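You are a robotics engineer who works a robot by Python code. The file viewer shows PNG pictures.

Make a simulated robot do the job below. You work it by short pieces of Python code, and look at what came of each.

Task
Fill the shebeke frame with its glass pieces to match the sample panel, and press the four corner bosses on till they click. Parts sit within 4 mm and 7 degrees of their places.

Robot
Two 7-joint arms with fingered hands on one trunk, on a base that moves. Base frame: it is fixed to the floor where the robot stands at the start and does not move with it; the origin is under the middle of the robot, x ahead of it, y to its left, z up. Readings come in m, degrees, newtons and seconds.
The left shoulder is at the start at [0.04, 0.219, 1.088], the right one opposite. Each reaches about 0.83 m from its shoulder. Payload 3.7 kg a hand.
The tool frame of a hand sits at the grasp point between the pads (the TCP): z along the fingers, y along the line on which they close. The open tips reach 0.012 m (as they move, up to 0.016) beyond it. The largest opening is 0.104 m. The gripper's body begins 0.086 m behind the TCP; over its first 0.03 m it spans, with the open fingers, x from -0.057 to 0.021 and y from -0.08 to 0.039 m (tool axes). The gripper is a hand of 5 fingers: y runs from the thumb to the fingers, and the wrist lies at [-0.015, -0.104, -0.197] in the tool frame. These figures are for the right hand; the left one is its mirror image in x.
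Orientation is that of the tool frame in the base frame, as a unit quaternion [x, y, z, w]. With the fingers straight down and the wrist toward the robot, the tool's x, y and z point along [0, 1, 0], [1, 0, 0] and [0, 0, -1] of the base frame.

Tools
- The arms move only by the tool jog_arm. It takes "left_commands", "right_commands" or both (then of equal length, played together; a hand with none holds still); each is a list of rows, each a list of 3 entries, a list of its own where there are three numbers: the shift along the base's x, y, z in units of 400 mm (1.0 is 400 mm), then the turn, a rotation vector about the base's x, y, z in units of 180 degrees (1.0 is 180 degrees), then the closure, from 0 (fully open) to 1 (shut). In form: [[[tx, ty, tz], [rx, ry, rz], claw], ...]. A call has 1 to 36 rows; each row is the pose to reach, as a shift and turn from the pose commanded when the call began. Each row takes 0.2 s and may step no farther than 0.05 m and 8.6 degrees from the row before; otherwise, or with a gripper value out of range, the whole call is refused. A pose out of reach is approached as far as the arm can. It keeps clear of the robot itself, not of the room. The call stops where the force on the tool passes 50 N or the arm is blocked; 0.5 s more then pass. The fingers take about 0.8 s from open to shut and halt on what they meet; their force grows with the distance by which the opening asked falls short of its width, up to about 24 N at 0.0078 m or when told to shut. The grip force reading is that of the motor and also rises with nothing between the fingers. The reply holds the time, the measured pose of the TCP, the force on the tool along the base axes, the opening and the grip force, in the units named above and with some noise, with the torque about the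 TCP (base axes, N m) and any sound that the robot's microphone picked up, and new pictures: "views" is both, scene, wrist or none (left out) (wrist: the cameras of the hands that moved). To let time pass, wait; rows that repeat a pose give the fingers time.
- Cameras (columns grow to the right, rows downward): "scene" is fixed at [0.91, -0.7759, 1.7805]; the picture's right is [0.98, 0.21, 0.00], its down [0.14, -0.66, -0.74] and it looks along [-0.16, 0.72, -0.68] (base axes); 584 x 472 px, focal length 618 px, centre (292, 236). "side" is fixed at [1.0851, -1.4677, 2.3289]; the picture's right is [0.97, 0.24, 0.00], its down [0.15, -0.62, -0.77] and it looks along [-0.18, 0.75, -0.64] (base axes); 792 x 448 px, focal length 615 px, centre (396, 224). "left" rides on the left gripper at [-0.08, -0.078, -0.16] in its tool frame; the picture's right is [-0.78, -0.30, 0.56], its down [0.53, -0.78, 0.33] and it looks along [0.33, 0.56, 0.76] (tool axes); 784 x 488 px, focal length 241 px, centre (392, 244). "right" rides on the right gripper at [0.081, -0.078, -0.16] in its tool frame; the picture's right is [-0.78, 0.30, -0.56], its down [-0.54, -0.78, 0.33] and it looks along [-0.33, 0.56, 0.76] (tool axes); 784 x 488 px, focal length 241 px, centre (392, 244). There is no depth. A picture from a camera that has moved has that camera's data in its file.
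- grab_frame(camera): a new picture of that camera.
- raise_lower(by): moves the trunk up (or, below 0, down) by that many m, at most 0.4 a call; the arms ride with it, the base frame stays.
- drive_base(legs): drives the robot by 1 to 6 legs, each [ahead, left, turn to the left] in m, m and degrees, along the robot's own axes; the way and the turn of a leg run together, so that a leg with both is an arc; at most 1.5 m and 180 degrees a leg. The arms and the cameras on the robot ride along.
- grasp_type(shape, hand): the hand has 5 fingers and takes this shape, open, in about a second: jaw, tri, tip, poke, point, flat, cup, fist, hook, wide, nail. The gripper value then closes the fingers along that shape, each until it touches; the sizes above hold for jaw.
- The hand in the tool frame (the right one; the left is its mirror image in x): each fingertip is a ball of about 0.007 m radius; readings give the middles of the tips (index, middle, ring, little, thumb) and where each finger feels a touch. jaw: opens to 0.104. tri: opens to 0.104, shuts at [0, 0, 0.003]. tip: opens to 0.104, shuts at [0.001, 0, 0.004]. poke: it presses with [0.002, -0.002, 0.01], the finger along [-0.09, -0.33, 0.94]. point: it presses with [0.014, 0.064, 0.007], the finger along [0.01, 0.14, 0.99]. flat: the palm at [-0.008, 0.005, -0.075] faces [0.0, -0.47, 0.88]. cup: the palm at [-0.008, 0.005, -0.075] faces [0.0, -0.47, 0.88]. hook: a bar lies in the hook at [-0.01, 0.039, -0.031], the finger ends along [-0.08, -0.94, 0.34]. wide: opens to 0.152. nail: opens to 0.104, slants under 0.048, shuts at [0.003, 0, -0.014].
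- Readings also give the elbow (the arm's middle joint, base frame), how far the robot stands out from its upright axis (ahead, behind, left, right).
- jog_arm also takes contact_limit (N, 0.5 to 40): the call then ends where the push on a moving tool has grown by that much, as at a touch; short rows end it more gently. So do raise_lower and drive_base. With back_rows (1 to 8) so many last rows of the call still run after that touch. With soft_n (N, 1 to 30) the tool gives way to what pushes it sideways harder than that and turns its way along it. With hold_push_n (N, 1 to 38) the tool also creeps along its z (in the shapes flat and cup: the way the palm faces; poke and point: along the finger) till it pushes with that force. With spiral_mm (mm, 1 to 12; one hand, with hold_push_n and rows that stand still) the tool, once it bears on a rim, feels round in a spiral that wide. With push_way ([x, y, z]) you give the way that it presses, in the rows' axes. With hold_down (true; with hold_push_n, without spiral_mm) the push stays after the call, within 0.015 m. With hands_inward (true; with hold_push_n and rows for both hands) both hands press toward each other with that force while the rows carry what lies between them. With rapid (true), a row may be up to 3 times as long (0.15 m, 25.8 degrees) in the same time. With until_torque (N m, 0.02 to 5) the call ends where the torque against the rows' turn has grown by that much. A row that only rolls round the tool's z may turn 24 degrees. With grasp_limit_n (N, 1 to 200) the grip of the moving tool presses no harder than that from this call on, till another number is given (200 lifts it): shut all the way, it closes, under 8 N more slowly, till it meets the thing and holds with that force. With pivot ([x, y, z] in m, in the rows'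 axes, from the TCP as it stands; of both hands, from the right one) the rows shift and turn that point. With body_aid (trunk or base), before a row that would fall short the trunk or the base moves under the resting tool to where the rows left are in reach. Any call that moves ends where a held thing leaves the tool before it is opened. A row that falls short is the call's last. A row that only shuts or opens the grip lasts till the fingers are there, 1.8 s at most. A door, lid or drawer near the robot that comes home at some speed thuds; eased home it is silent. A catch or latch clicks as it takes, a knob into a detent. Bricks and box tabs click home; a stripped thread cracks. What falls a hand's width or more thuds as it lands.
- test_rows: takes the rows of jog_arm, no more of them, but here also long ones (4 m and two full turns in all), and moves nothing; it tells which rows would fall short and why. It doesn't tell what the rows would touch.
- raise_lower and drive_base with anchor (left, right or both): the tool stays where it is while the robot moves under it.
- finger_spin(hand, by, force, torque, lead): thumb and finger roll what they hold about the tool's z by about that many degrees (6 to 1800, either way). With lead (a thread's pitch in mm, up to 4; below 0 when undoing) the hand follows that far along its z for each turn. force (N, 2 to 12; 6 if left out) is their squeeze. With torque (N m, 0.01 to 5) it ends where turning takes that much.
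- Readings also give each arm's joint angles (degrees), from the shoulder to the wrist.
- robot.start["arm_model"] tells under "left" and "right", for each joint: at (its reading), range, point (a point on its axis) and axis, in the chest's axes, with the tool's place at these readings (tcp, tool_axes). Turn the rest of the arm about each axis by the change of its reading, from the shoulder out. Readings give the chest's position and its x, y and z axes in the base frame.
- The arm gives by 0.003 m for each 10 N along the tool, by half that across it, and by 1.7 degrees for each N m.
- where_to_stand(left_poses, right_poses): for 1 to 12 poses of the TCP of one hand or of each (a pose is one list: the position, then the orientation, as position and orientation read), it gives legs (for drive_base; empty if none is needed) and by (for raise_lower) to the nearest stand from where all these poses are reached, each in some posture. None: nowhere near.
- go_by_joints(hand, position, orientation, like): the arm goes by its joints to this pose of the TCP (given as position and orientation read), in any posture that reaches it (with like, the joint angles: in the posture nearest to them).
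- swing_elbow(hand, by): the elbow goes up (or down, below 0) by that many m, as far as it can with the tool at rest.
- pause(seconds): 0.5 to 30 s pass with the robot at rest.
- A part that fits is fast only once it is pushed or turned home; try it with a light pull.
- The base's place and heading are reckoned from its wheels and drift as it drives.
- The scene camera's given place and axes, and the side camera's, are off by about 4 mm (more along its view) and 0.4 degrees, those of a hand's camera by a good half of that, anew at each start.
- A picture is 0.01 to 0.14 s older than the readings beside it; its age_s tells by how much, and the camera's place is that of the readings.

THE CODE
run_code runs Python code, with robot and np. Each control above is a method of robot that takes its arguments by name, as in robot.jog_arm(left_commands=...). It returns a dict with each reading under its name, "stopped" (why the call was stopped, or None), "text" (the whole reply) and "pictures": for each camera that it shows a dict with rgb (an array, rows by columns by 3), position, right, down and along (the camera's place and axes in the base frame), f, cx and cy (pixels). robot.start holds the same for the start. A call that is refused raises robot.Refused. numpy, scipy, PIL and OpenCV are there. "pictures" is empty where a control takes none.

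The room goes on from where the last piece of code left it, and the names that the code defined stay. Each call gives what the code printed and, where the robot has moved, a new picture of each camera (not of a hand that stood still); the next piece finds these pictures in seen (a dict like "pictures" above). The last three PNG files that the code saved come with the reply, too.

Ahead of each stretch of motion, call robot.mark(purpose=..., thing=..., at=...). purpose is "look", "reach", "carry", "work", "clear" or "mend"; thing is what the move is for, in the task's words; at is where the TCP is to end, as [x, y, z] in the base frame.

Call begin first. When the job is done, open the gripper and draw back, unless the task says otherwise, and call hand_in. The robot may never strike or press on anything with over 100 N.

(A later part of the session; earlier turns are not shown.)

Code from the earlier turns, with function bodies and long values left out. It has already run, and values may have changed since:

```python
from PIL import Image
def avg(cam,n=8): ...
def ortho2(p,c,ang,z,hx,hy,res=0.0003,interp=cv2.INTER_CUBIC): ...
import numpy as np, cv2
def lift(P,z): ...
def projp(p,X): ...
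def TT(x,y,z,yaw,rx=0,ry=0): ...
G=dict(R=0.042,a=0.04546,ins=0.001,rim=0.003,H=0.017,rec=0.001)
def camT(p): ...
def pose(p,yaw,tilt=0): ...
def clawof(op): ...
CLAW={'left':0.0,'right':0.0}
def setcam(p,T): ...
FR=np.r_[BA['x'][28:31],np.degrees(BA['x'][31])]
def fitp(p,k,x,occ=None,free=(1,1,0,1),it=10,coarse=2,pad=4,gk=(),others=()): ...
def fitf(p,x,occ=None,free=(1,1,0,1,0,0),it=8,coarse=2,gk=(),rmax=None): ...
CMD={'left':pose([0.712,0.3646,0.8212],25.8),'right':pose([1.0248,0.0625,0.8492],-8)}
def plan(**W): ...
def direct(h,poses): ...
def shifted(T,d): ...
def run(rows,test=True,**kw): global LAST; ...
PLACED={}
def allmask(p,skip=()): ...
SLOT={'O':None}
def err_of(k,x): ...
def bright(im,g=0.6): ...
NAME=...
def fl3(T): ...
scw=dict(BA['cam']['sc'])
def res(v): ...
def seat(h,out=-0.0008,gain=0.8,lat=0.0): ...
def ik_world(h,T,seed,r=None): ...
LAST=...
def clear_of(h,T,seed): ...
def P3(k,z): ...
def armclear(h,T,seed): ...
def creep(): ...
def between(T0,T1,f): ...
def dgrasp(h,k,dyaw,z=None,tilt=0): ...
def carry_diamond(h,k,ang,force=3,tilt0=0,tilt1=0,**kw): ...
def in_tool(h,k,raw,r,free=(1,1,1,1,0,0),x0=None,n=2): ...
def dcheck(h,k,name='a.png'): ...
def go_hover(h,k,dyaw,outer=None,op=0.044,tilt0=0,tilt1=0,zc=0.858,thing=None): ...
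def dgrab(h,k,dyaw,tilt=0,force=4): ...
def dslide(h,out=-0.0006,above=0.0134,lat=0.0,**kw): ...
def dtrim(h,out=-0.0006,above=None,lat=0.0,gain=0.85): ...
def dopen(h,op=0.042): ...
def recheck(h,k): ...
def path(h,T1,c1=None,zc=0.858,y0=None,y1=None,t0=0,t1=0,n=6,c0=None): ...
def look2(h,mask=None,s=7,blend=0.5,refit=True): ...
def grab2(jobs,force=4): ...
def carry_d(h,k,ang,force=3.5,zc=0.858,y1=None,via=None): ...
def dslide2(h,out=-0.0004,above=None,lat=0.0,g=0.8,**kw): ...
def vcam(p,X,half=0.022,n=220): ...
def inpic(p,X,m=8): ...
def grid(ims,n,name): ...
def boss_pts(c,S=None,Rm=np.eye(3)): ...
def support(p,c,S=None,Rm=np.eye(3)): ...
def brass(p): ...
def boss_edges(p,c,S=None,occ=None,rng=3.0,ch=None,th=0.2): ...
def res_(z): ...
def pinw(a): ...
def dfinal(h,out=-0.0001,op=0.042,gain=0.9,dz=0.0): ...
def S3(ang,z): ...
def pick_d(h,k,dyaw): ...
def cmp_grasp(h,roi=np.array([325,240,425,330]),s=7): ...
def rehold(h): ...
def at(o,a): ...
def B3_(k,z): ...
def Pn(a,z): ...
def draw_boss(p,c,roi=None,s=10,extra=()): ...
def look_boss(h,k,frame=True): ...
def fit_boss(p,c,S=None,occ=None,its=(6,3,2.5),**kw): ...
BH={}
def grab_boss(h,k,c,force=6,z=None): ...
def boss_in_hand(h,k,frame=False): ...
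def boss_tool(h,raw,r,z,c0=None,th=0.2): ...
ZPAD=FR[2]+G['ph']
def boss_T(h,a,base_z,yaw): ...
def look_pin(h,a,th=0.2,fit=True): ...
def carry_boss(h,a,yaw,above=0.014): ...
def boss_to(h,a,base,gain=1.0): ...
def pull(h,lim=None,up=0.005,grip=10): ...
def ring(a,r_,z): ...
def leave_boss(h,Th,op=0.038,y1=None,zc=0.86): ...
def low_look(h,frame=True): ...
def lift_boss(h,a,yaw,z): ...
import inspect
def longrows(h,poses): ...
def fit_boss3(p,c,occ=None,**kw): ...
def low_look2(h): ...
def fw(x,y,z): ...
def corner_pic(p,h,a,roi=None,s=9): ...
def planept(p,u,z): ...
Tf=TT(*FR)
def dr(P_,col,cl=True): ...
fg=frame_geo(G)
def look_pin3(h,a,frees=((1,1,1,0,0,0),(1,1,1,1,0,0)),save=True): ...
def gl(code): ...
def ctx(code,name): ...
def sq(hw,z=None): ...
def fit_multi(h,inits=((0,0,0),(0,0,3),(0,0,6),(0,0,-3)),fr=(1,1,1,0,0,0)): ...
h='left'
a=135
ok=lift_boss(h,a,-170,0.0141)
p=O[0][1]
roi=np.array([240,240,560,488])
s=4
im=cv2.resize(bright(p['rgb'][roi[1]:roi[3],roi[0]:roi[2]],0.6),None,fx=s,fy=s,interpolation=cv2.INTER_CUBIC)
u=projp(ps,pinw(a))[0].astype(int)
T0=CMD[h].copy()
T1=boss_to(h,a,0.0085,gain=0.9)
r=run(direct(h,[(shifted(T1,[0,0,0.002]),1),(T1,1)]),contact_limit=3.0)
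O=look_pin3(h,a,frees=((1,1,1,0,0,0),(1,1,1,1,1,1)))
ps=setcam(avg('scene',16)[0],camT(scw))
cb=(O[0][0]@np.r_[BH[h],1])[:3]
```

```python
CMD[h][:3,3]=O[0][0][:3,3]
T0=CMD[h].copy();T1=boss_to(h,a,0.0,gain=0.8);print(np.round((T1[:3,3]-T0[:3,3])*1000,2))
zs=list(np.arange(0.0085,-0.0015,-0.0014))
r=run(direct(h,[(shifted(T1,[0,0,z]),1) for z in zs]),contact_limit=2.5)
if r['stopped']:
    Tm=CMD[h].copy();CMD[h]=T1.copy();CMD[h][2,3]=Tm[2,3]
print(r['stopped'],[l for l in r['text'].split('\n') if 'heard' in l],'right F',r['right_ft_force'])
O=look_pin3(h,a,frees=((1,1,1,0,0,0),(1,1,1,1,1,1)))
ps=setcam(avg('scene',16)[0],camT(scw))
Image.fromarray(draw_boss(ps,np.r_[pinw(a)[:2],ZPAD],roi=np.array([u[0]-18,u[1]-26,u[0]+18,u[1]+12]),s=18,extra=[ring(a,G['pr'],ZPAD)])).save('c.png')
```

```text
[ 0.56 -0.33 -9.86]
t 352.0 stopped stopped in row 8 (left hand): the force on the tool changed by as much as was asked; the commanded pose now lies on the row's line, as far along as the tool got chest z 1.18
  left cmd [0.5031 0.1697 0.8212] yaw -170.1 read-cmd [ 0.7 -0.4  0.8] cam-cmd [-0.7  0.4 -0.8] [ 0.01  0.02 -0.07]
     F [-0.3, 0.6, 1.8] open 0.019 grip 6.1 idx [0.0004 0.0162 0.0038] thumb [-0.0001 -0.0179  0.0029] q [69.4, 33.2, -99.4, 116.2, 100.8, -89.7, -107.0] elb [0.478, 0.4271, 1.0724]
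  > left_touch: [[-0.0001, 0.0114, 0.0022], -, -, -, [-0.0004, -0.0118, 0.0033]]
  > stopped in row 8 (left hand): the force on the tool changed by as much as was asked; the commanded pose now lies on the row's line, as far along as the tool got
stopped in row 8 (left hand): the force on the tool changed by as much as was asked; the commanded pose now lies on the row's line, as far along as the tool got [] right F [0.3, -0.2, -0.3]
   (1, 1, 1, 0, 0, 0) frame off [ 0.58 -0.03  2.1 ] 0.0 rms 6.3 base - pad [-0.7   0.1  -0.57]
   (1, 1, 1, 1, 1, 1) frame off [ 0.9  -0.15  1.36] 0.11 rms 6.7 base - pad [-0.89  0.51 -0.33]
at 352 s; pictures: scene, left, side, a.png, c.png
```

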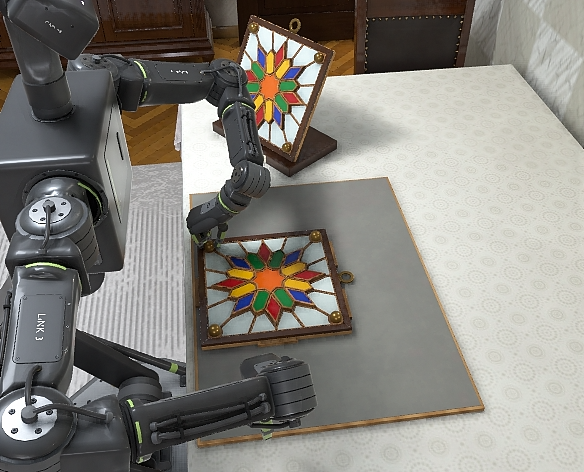

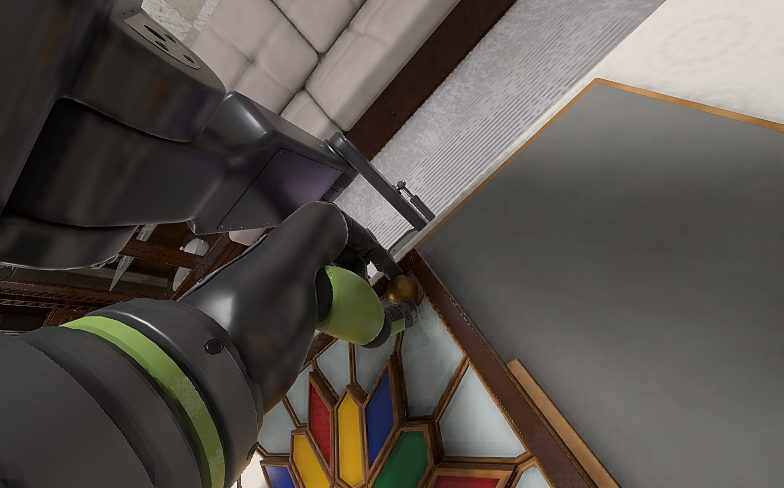

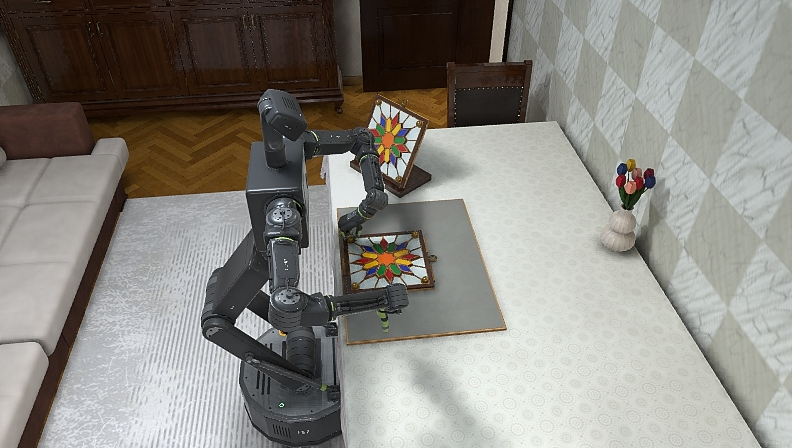

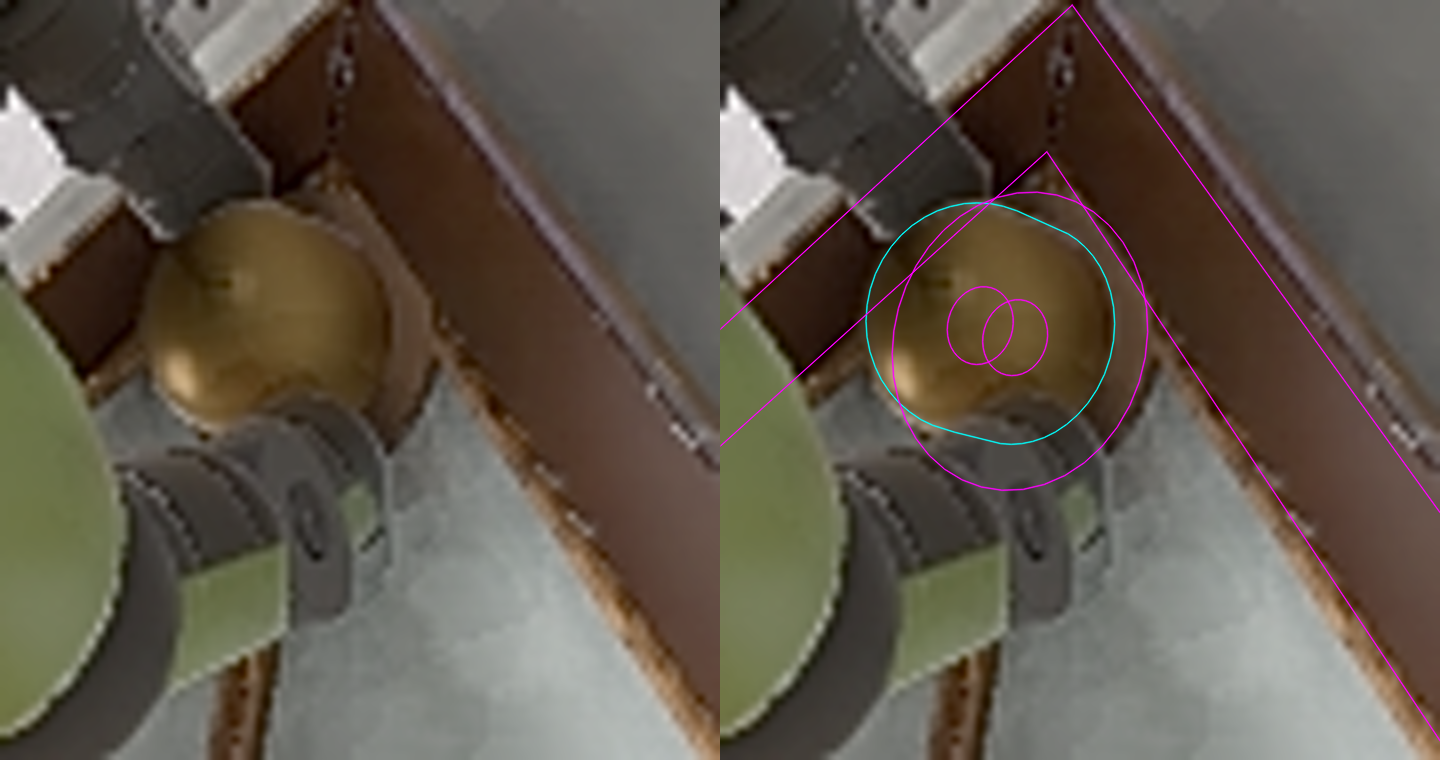

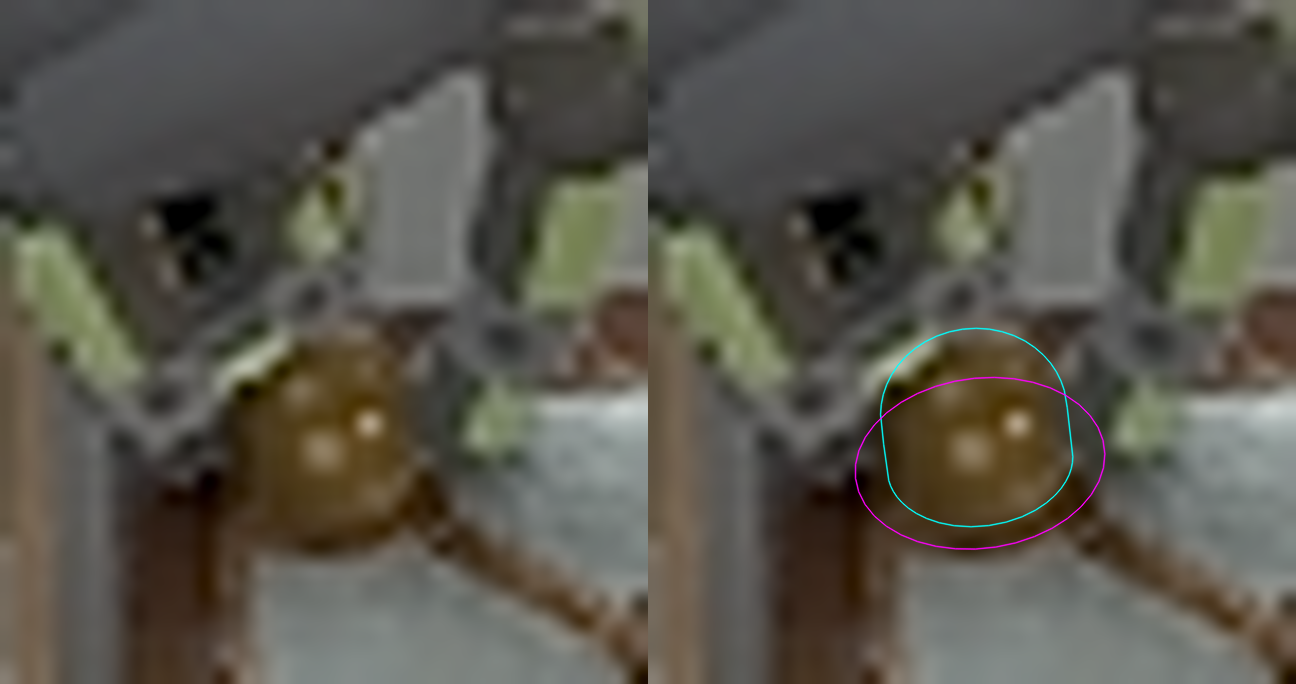

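```python
robot.mark(purpose='work',thing=NAME['b'],at=fl3(shifted(CMD[h],[0,0,-0.002])))
r=run(direct(h,[(CMD[h],1)]*5),grasp_limit_n=9,hold_push_n=8)
print(r['stopped'],[l for l in r['text'].split('\n') if 'heard' in l])
O=look_pin3(h,a,frees=((1,1,1,0,0,0),(1,1,1,1,1,1)))
```

```text
t 353.2 stopped None chest z 1.18
  left cmd [0.5018 0.1699 0.8207] yaw -170.1 read-cmd [ 0.3 -1.1 -0. ] cam-cmd [-0.3  1.1  0. ] [ 0.04  0.04 -0.05]
     F [0.4, 0.8, 8.6] open 0.0203 grip 8.8 idx [-0.001   0.0151  0.0036] thumb [-0.0001 -0.0179  0.0029] q [69.3, 33.2, -99.4, 116.1, 100.6, -89.7, -106.9] elb [0.4757, 0.4276, 1.0703]
  > left_touch: [[-0.0023, 0.0133, 0.0064], -, -, -, [-0.0017, -0.0157, 0.0057]]
  > heard: snap
None ['heard: snap']
   (1, 1, 1, 0, 0, 0) frame off [ 0.32 -1.14  2.65] 0.0 rms 5.9 base - pad [-0.92  0.12 -1.62]
   (1, 1, 1, 1, 1, 1) frame off [ 0.33 -1.16  2.38] -0.03 rms 5.9 base - pad [-0.95  0.08 -1.67]
at 353 s; pictures: scene, side, a.png
```

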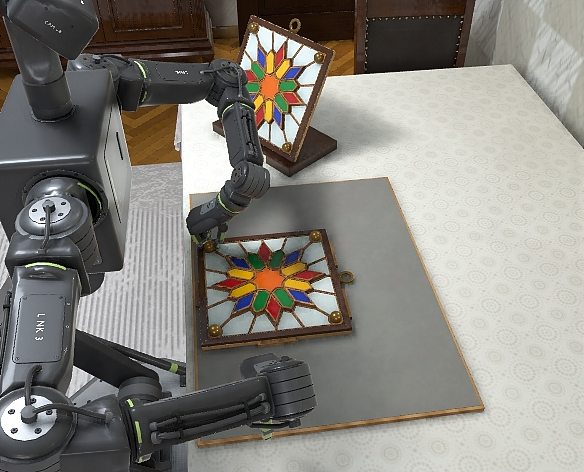

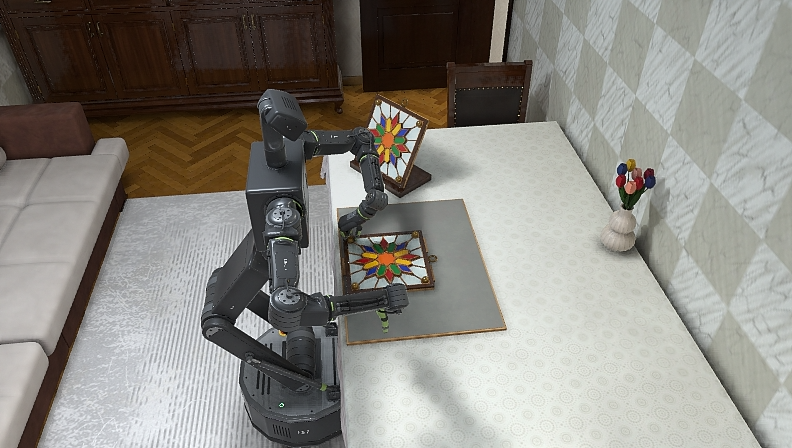

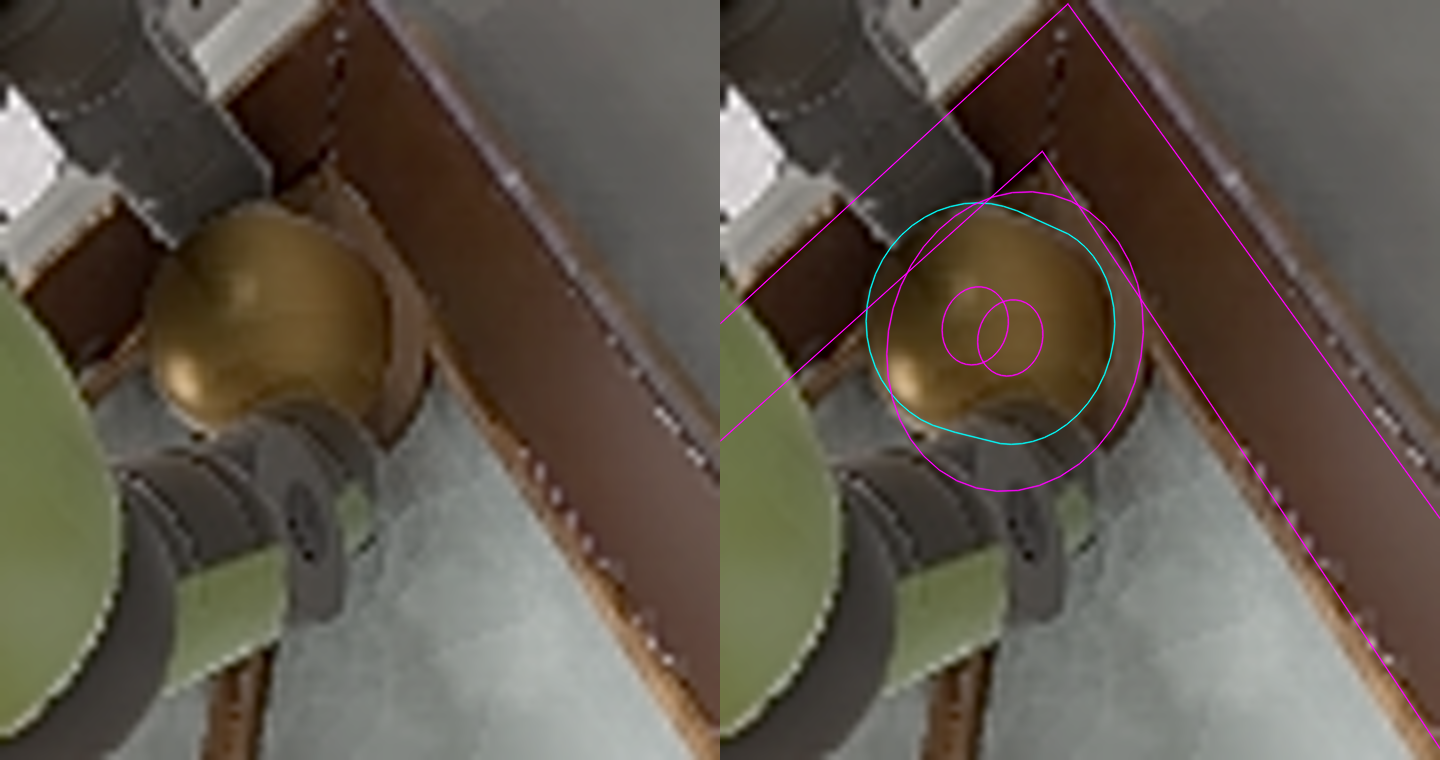

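```python
robot.mark(purpose='work',thing=NAME['b'],at=fl3(shifted(CMD[h],[0,0,0.005])))
r=pull(h,lim=10,up=0.008,grip=4.5)
print(r['stopped'],[l for l in r['text'].split('\n') if 'heard' in l])
O=look_pin3(h,a,frees=((1,1,1,0,0,0),))
Image.fromarray(draw_boss(O[0][1],np.r_[pinw(a)[:2],ZPAD],extra=[ring(a,G['pr'],ZPAD)])).save('b.png')
```

```text
t 355.2 stopped None chest z 1.18
  left cmd [0.5018 0.1699 0.8287] yaw -170.1 read-cmd [ 1.  -0.5 -2.1] cam-cmd [ 0.5  0.2 -3.8] [-0.16  0.14 -0.12]
     F [-0.1, 0.2, 0.3] open 0.0212 grip 4.7 idx [-0.001   0.0151  0.0036] thumb [ 0.0001 -0.0162  0.0023] q [69.8, 33.4, -98.9, 116.7, 101.4, -90.1, -106.7] elb [0.4754, 0.4288, 1.074]
  > left_touch: [[-0.0016, 0.0111, 0.0062], -, -, -, [0.0001, -0.0096, 0.005]]
None []
   (1, 1, 1, 0, 0, 0) frame off [-0.02 -1.16  4.65] 0.0 rms 6.4 base - pad [-0.61  0.11  4.38]
at 355 s; pictures: scene, left, side, a.png, b.png
```

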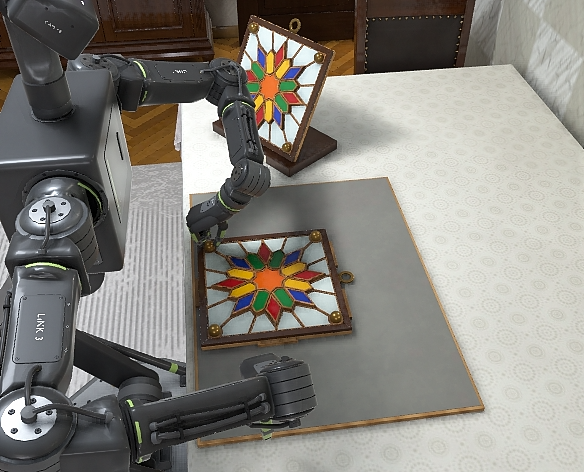

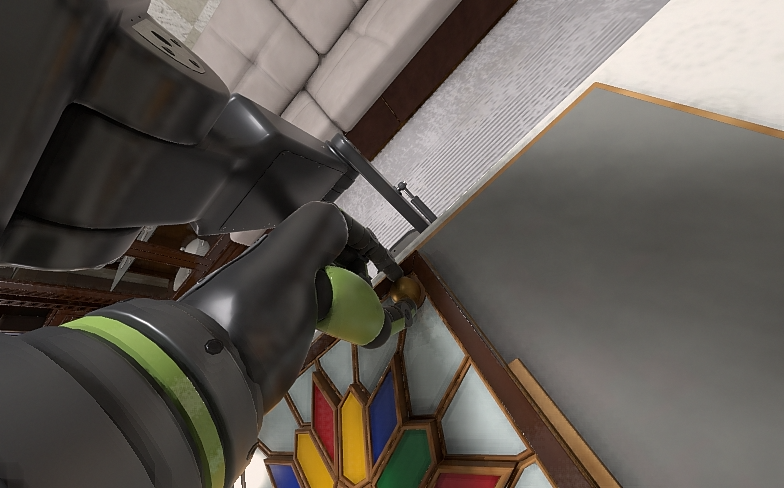

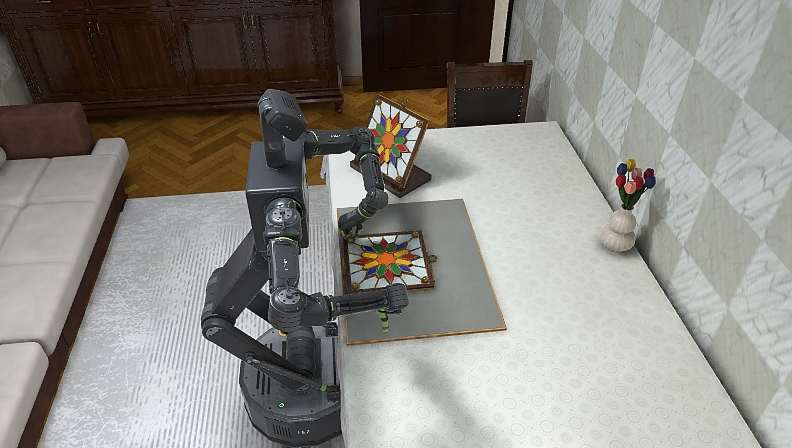

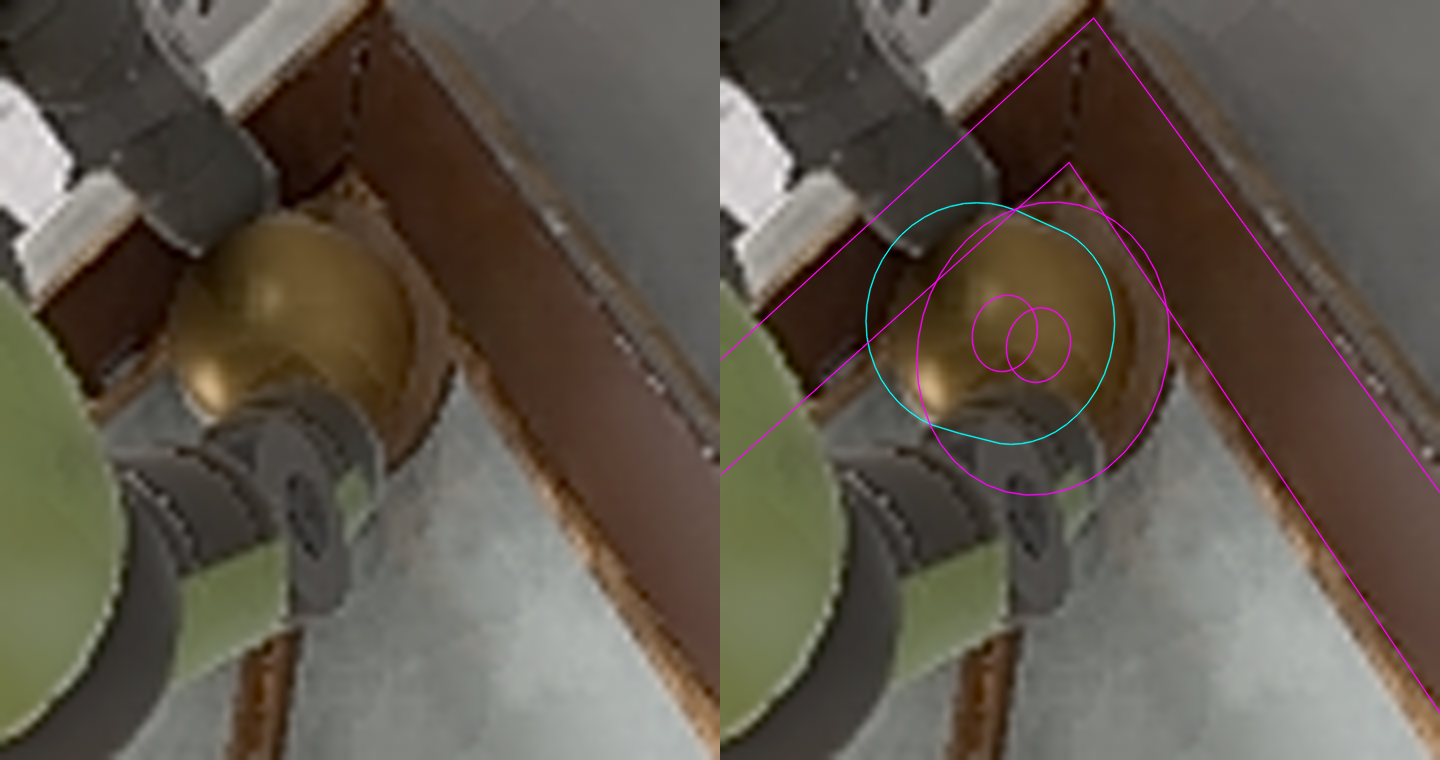

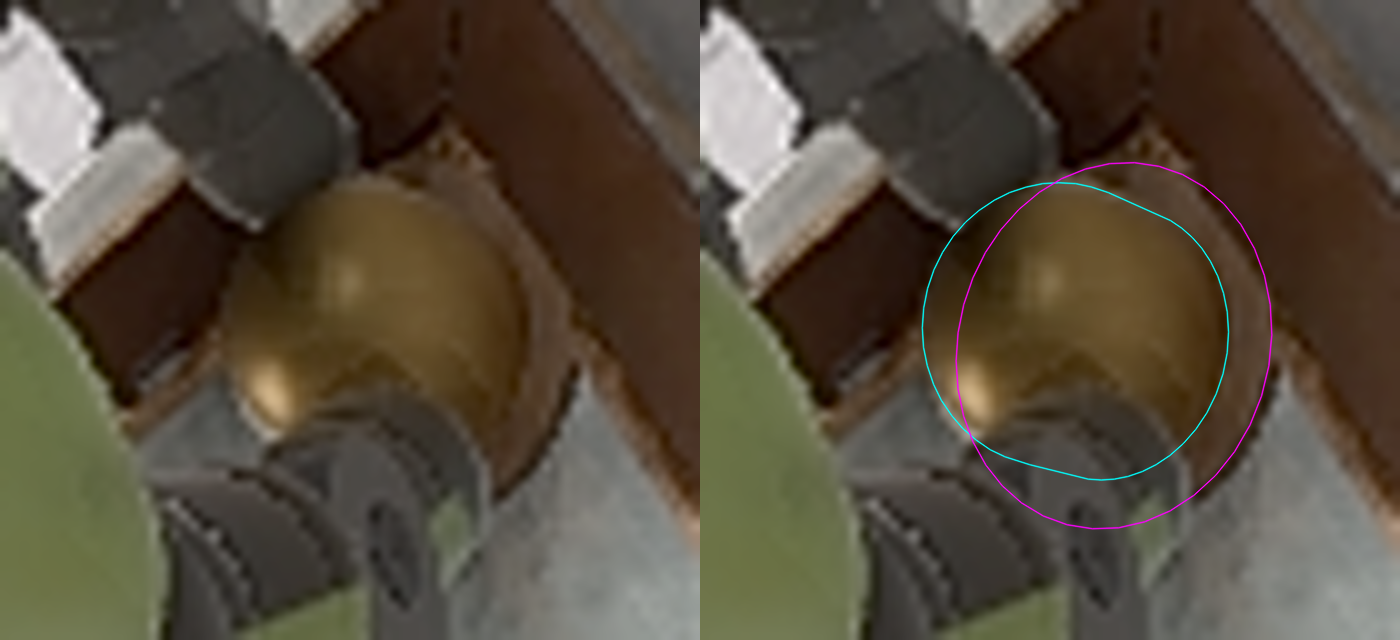

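```python
Th=pose([0.45,0.33,0.93],-125)
print(armclear(h,Th,LAST['left_joint angles']))
c_=clawof(0.03)
old=CLAW[h];CLAW[h]=c_
T0=CMD[h]
w=[(shifted(T0,[0,0,0.035]),c_),(pose([0.49,0.21,0.89],-160),clawof(0.04)),(pose([0.47,0.27,0.915],-143),clawof(0.055)),(Th,clawof(0.07))]
rows=plan(left=w);CLAW[h]=old
R_=rows['left_commands'];R_[0][2]=c_;R_.insert(0,[[0,0,0.003/0.4],[0,0,0],c_])
robot.mark(purpose='clear',thing=NAME['b'],at=fl3(Th))
r=run(rows)
print([l for l in r['text'].split('\n') if 'heard' in l])
ps=setcam(avg('scene',24)[0],camT(scw))
ims=[]
for a_ in (135,45,-45,-135):
    u=projp(ps,pinw(a_))[0].astype(int)
    ims.append(draw_boss(ps,np.r_[pinw(a_)[:2],ZPAD],roi=np.array([u[0]-18,u[1]-22,u[0]+18,u[1]+14]),s=10))
Image.fromarray(np.vstack([np.hstack(ims[:2]),np.hstack(ims[2:])])).save('c.png')
print(PLACED if isinstance(PLACED,list) else list(PLACED.keys()),SLOT)
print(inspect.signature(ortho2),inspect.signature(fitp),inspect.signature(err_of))
```

```text
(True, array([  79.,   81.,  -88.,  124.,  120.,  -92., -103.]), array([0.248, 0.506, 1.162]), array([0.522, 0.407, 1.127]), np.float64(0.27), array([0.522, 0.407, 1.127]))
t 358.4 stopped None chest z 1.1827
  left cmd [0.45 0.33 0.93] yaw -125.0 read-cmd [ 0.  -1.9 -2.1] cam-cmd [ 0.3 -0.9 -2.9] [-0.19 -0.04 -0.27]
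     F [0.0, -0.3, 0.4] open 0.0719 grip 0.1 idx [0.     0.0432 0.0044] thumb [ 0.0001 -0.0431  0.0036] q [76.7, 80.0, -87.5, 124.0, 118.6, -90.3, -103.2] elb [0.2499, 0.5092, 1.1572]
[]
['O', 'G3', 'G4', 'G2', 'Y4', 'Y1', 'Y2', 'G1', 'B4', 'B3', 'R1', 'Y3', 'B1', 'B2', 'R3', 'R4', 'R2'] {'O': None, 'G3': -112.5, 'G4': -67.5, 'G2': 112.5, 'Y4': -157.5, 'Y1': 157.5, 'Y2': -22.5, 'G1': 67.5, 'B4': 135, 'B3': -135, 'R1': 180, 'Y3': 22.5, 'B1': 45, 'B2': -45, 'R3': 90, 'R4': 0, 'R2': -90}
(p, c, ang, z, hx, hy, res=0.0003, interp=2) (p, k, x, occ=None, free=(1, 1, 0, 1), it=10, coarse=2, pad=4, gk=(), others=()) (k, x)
at 358 s; pictures: scene, right, left, side, c.png
```

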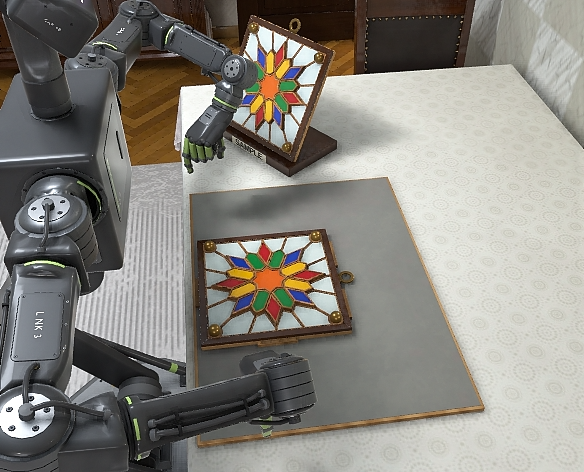

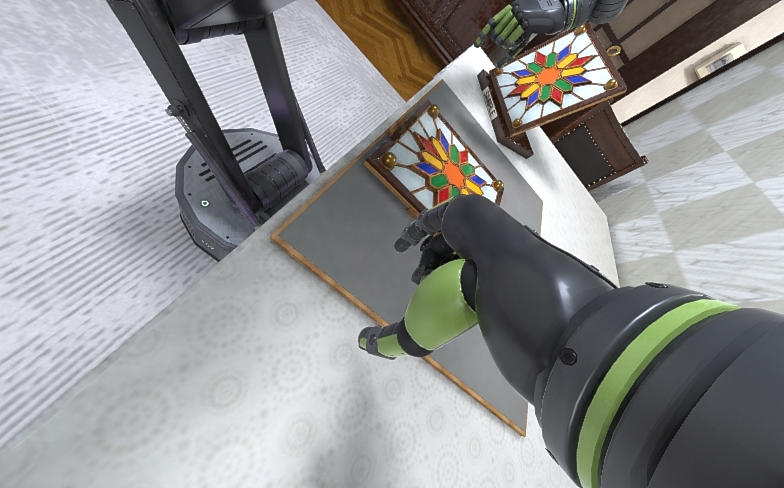

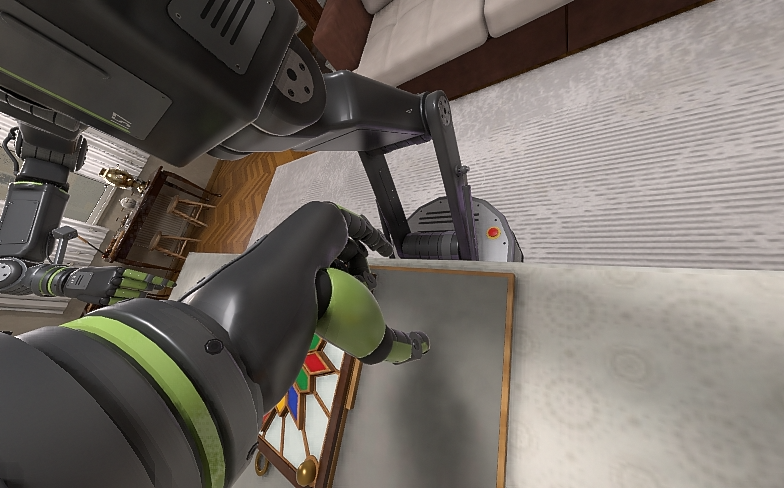

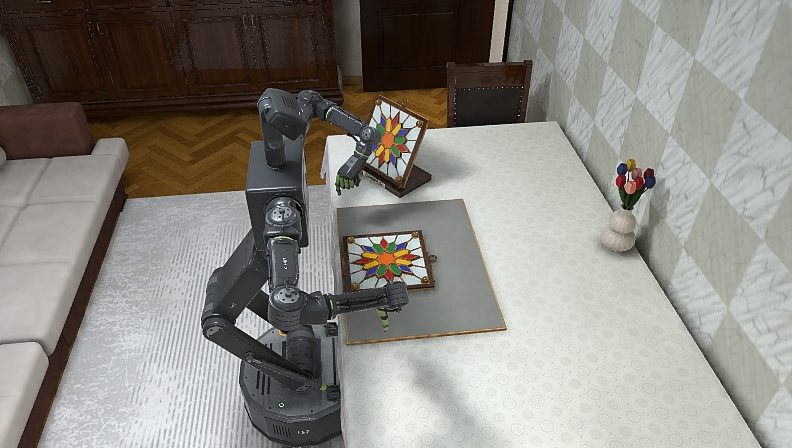

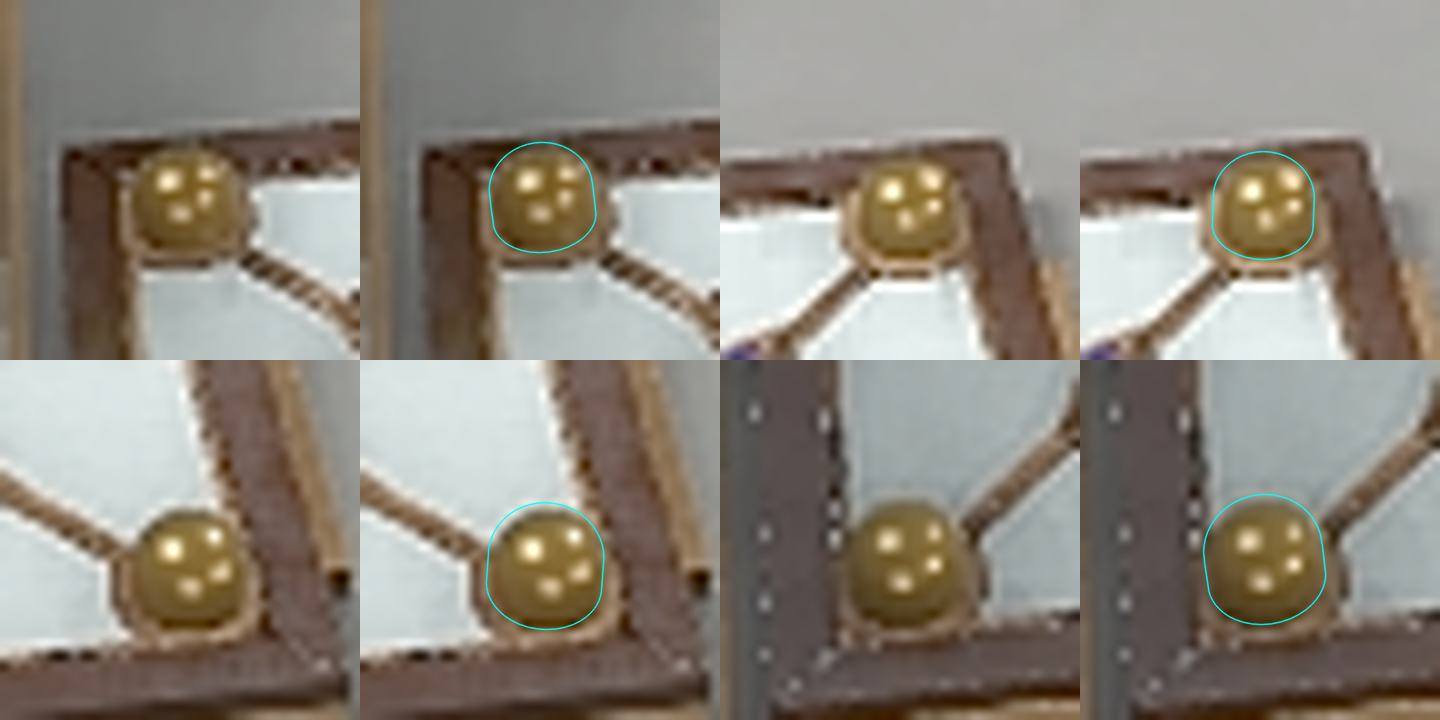

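```python
pr_=avg('right',16)[0]
def crop(p,box,s): return cv2.resize(bright(p['rgb'][box[1]:box[3],box[0]:box[2]],0.85),None,fx=s,fy=s,interpolation=cv2.INTER_CUBIC)
A_=crop(ps,(185,215,365,360),5);B_=crop(ps,(215,10,345,175),4.4);C_=crop(pr_,(470,15,635,150),5)
H_=max(x.shape[0] for x in (A_,B_))
padh=lambda x:np.pad(x,((0,H_-x.shape[0]),(0,0),(0,0)))
Image.fromarray(np.hstack([padh(A_),padh(B_)])).save('a.png');Image.fromarray(C_).save('b.png')
k0=list(PLACED)[1];print(type(PLACED[k0]),np.shape(PLACED[k0]) if not isinstance(PLACED[k0],tuple) else [np.shape(z) for z in PLACED[k0]],PLACED[k0])
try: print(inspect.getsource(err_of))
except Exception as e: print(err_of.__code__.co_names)
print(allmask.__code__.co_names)
```

```text
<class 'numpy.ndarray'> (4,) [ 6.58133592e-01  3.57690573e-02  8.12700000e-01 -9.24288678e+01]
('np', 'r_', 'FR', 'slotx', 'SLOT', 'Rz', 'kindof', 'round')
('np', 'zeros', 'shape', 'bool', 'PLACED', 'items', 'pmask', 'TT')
at 358 s; pictures: a.png, b.png
```

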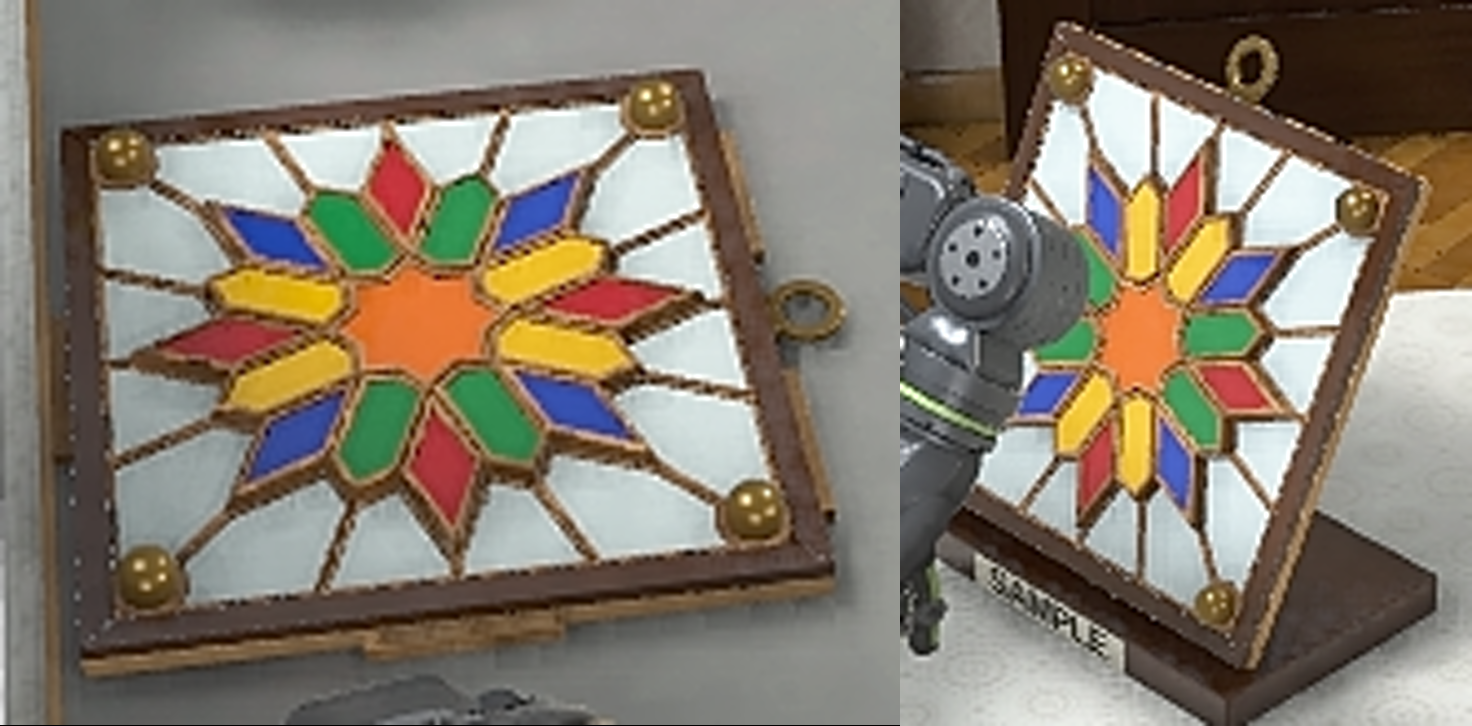

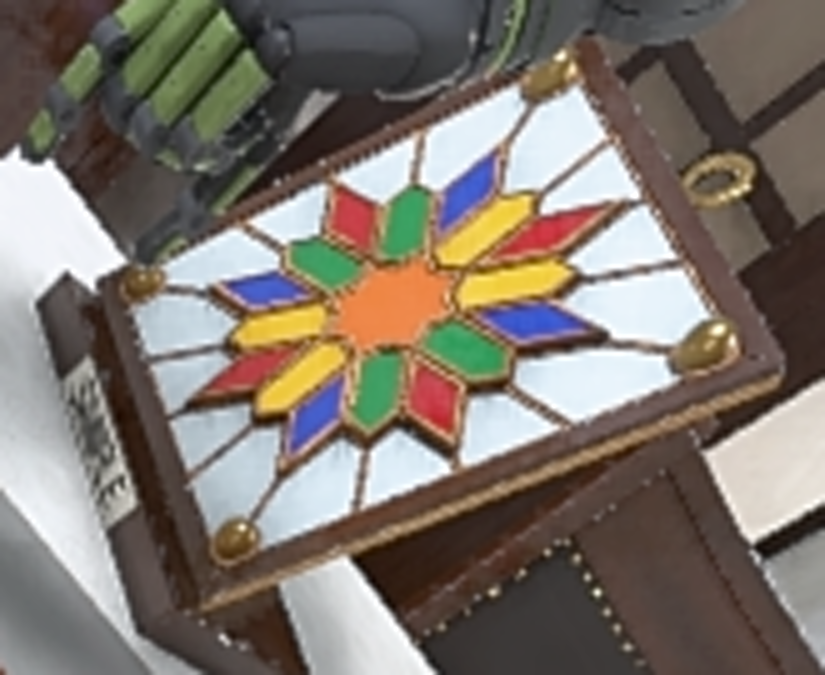

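```python
x,rms,pic,A=fitf(ps,np.array([*FR,0,0]),allmask(ps),free=(1,1,0,1,0,0),it=8,coarse=1)
print('frame',np.round((x[:2]-FR[:2])*1000,2),round(x[3]-FR[3],2),round(rms,1))
for k in PLACED:
    try:
        oth=[(j,TT(*PLACED[j])) for j in PLACED if j!=k]
        try: o=fitp(ps,k,PLACED[k].copy(),others=oth,coarse=0)
        except Exception as e: o=fitp(ps,k,PLACED[k].copy(),coarse=0)
        print(k,SLOT[k],err_of(k,o[0]),'rms %.1f'%o[1])
    except Exception as e: print(k,'exc',e)
im=ortho2(ps,FR[:2],FR[3],0.8127,0.16,0.16,res=0.0003)
im=np.ascontiguousarray(im[0] if isinstance(im,tuple) else im);print(im.shape)
Image.fromarray(im.astype(np.uint8)).save('a.png')
```

```text
frame [ 0.76 -0.81] -0.02 6.4
O None [-0.21 -2.08 -0.39] rms 16.7
G3 -112.5 [ 0.28  0.45 -0.99] rms 15.0
G4 -67.5 [ 0.1   1.72 -1.  ] rms 15.2
G2 112.5 [ 0.03 -0.58  1.32] rms 17.2
Y4 -157.5 [0.26 2.41 0.74] rms 15.8
Y1 157.5 [-0.18 -0.18  0.7 ] rms 16.1
Y2 -22.5 [ 0.52 -1.37 -0.57] rms 17.6
G1 67.5 [ 0.65 -0.21 -1.92] rms 17.5
B4 135 [-1.09  1.44 -1.03] rms 16.7
B3 -135 [-0.32  0.5  -0.41] rms 14.1
R1 180 [-2.35 -0.26  2.33] rms 14.3
Y3 22.5 [-0.58 -0.25 -0.67] rms 17.5
B1 45 [ 0.13 -2.02 -0.76] rms 16.2
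B2 -45 [-0.24  0.56 -0.48] rms 15.6
R3 90 [-0.33 -0.07 -0.  ] rms 16.3
R4 0 [-0.19  1.17 -2.89] rms 15.8
R2 -90 [ 1.51  0.97 -0.36] rms 14.3
(1067, 1067, 3)
at 358 s; pictures: a.png
```

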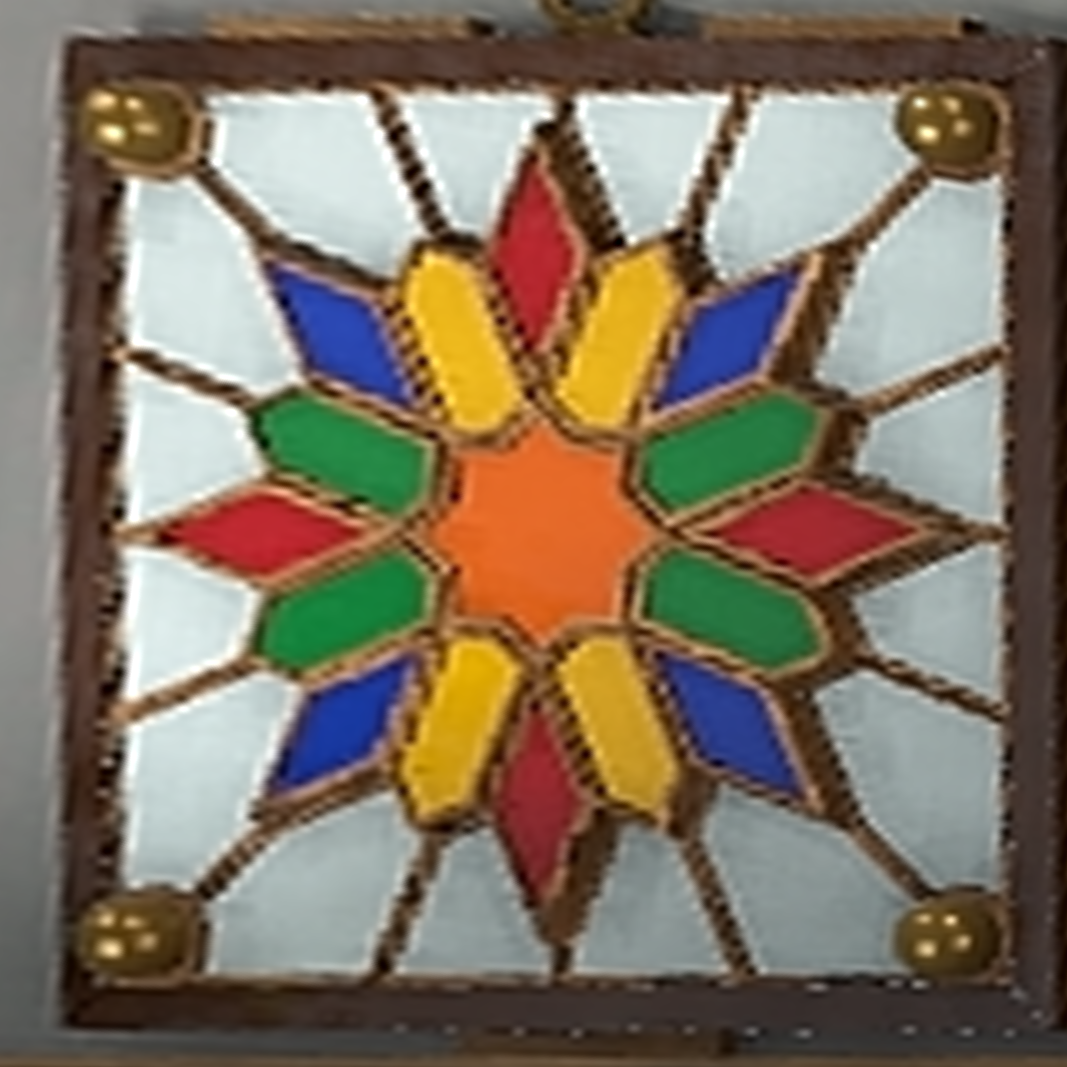

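Request:
hand_in()

```text
Handed in.
```

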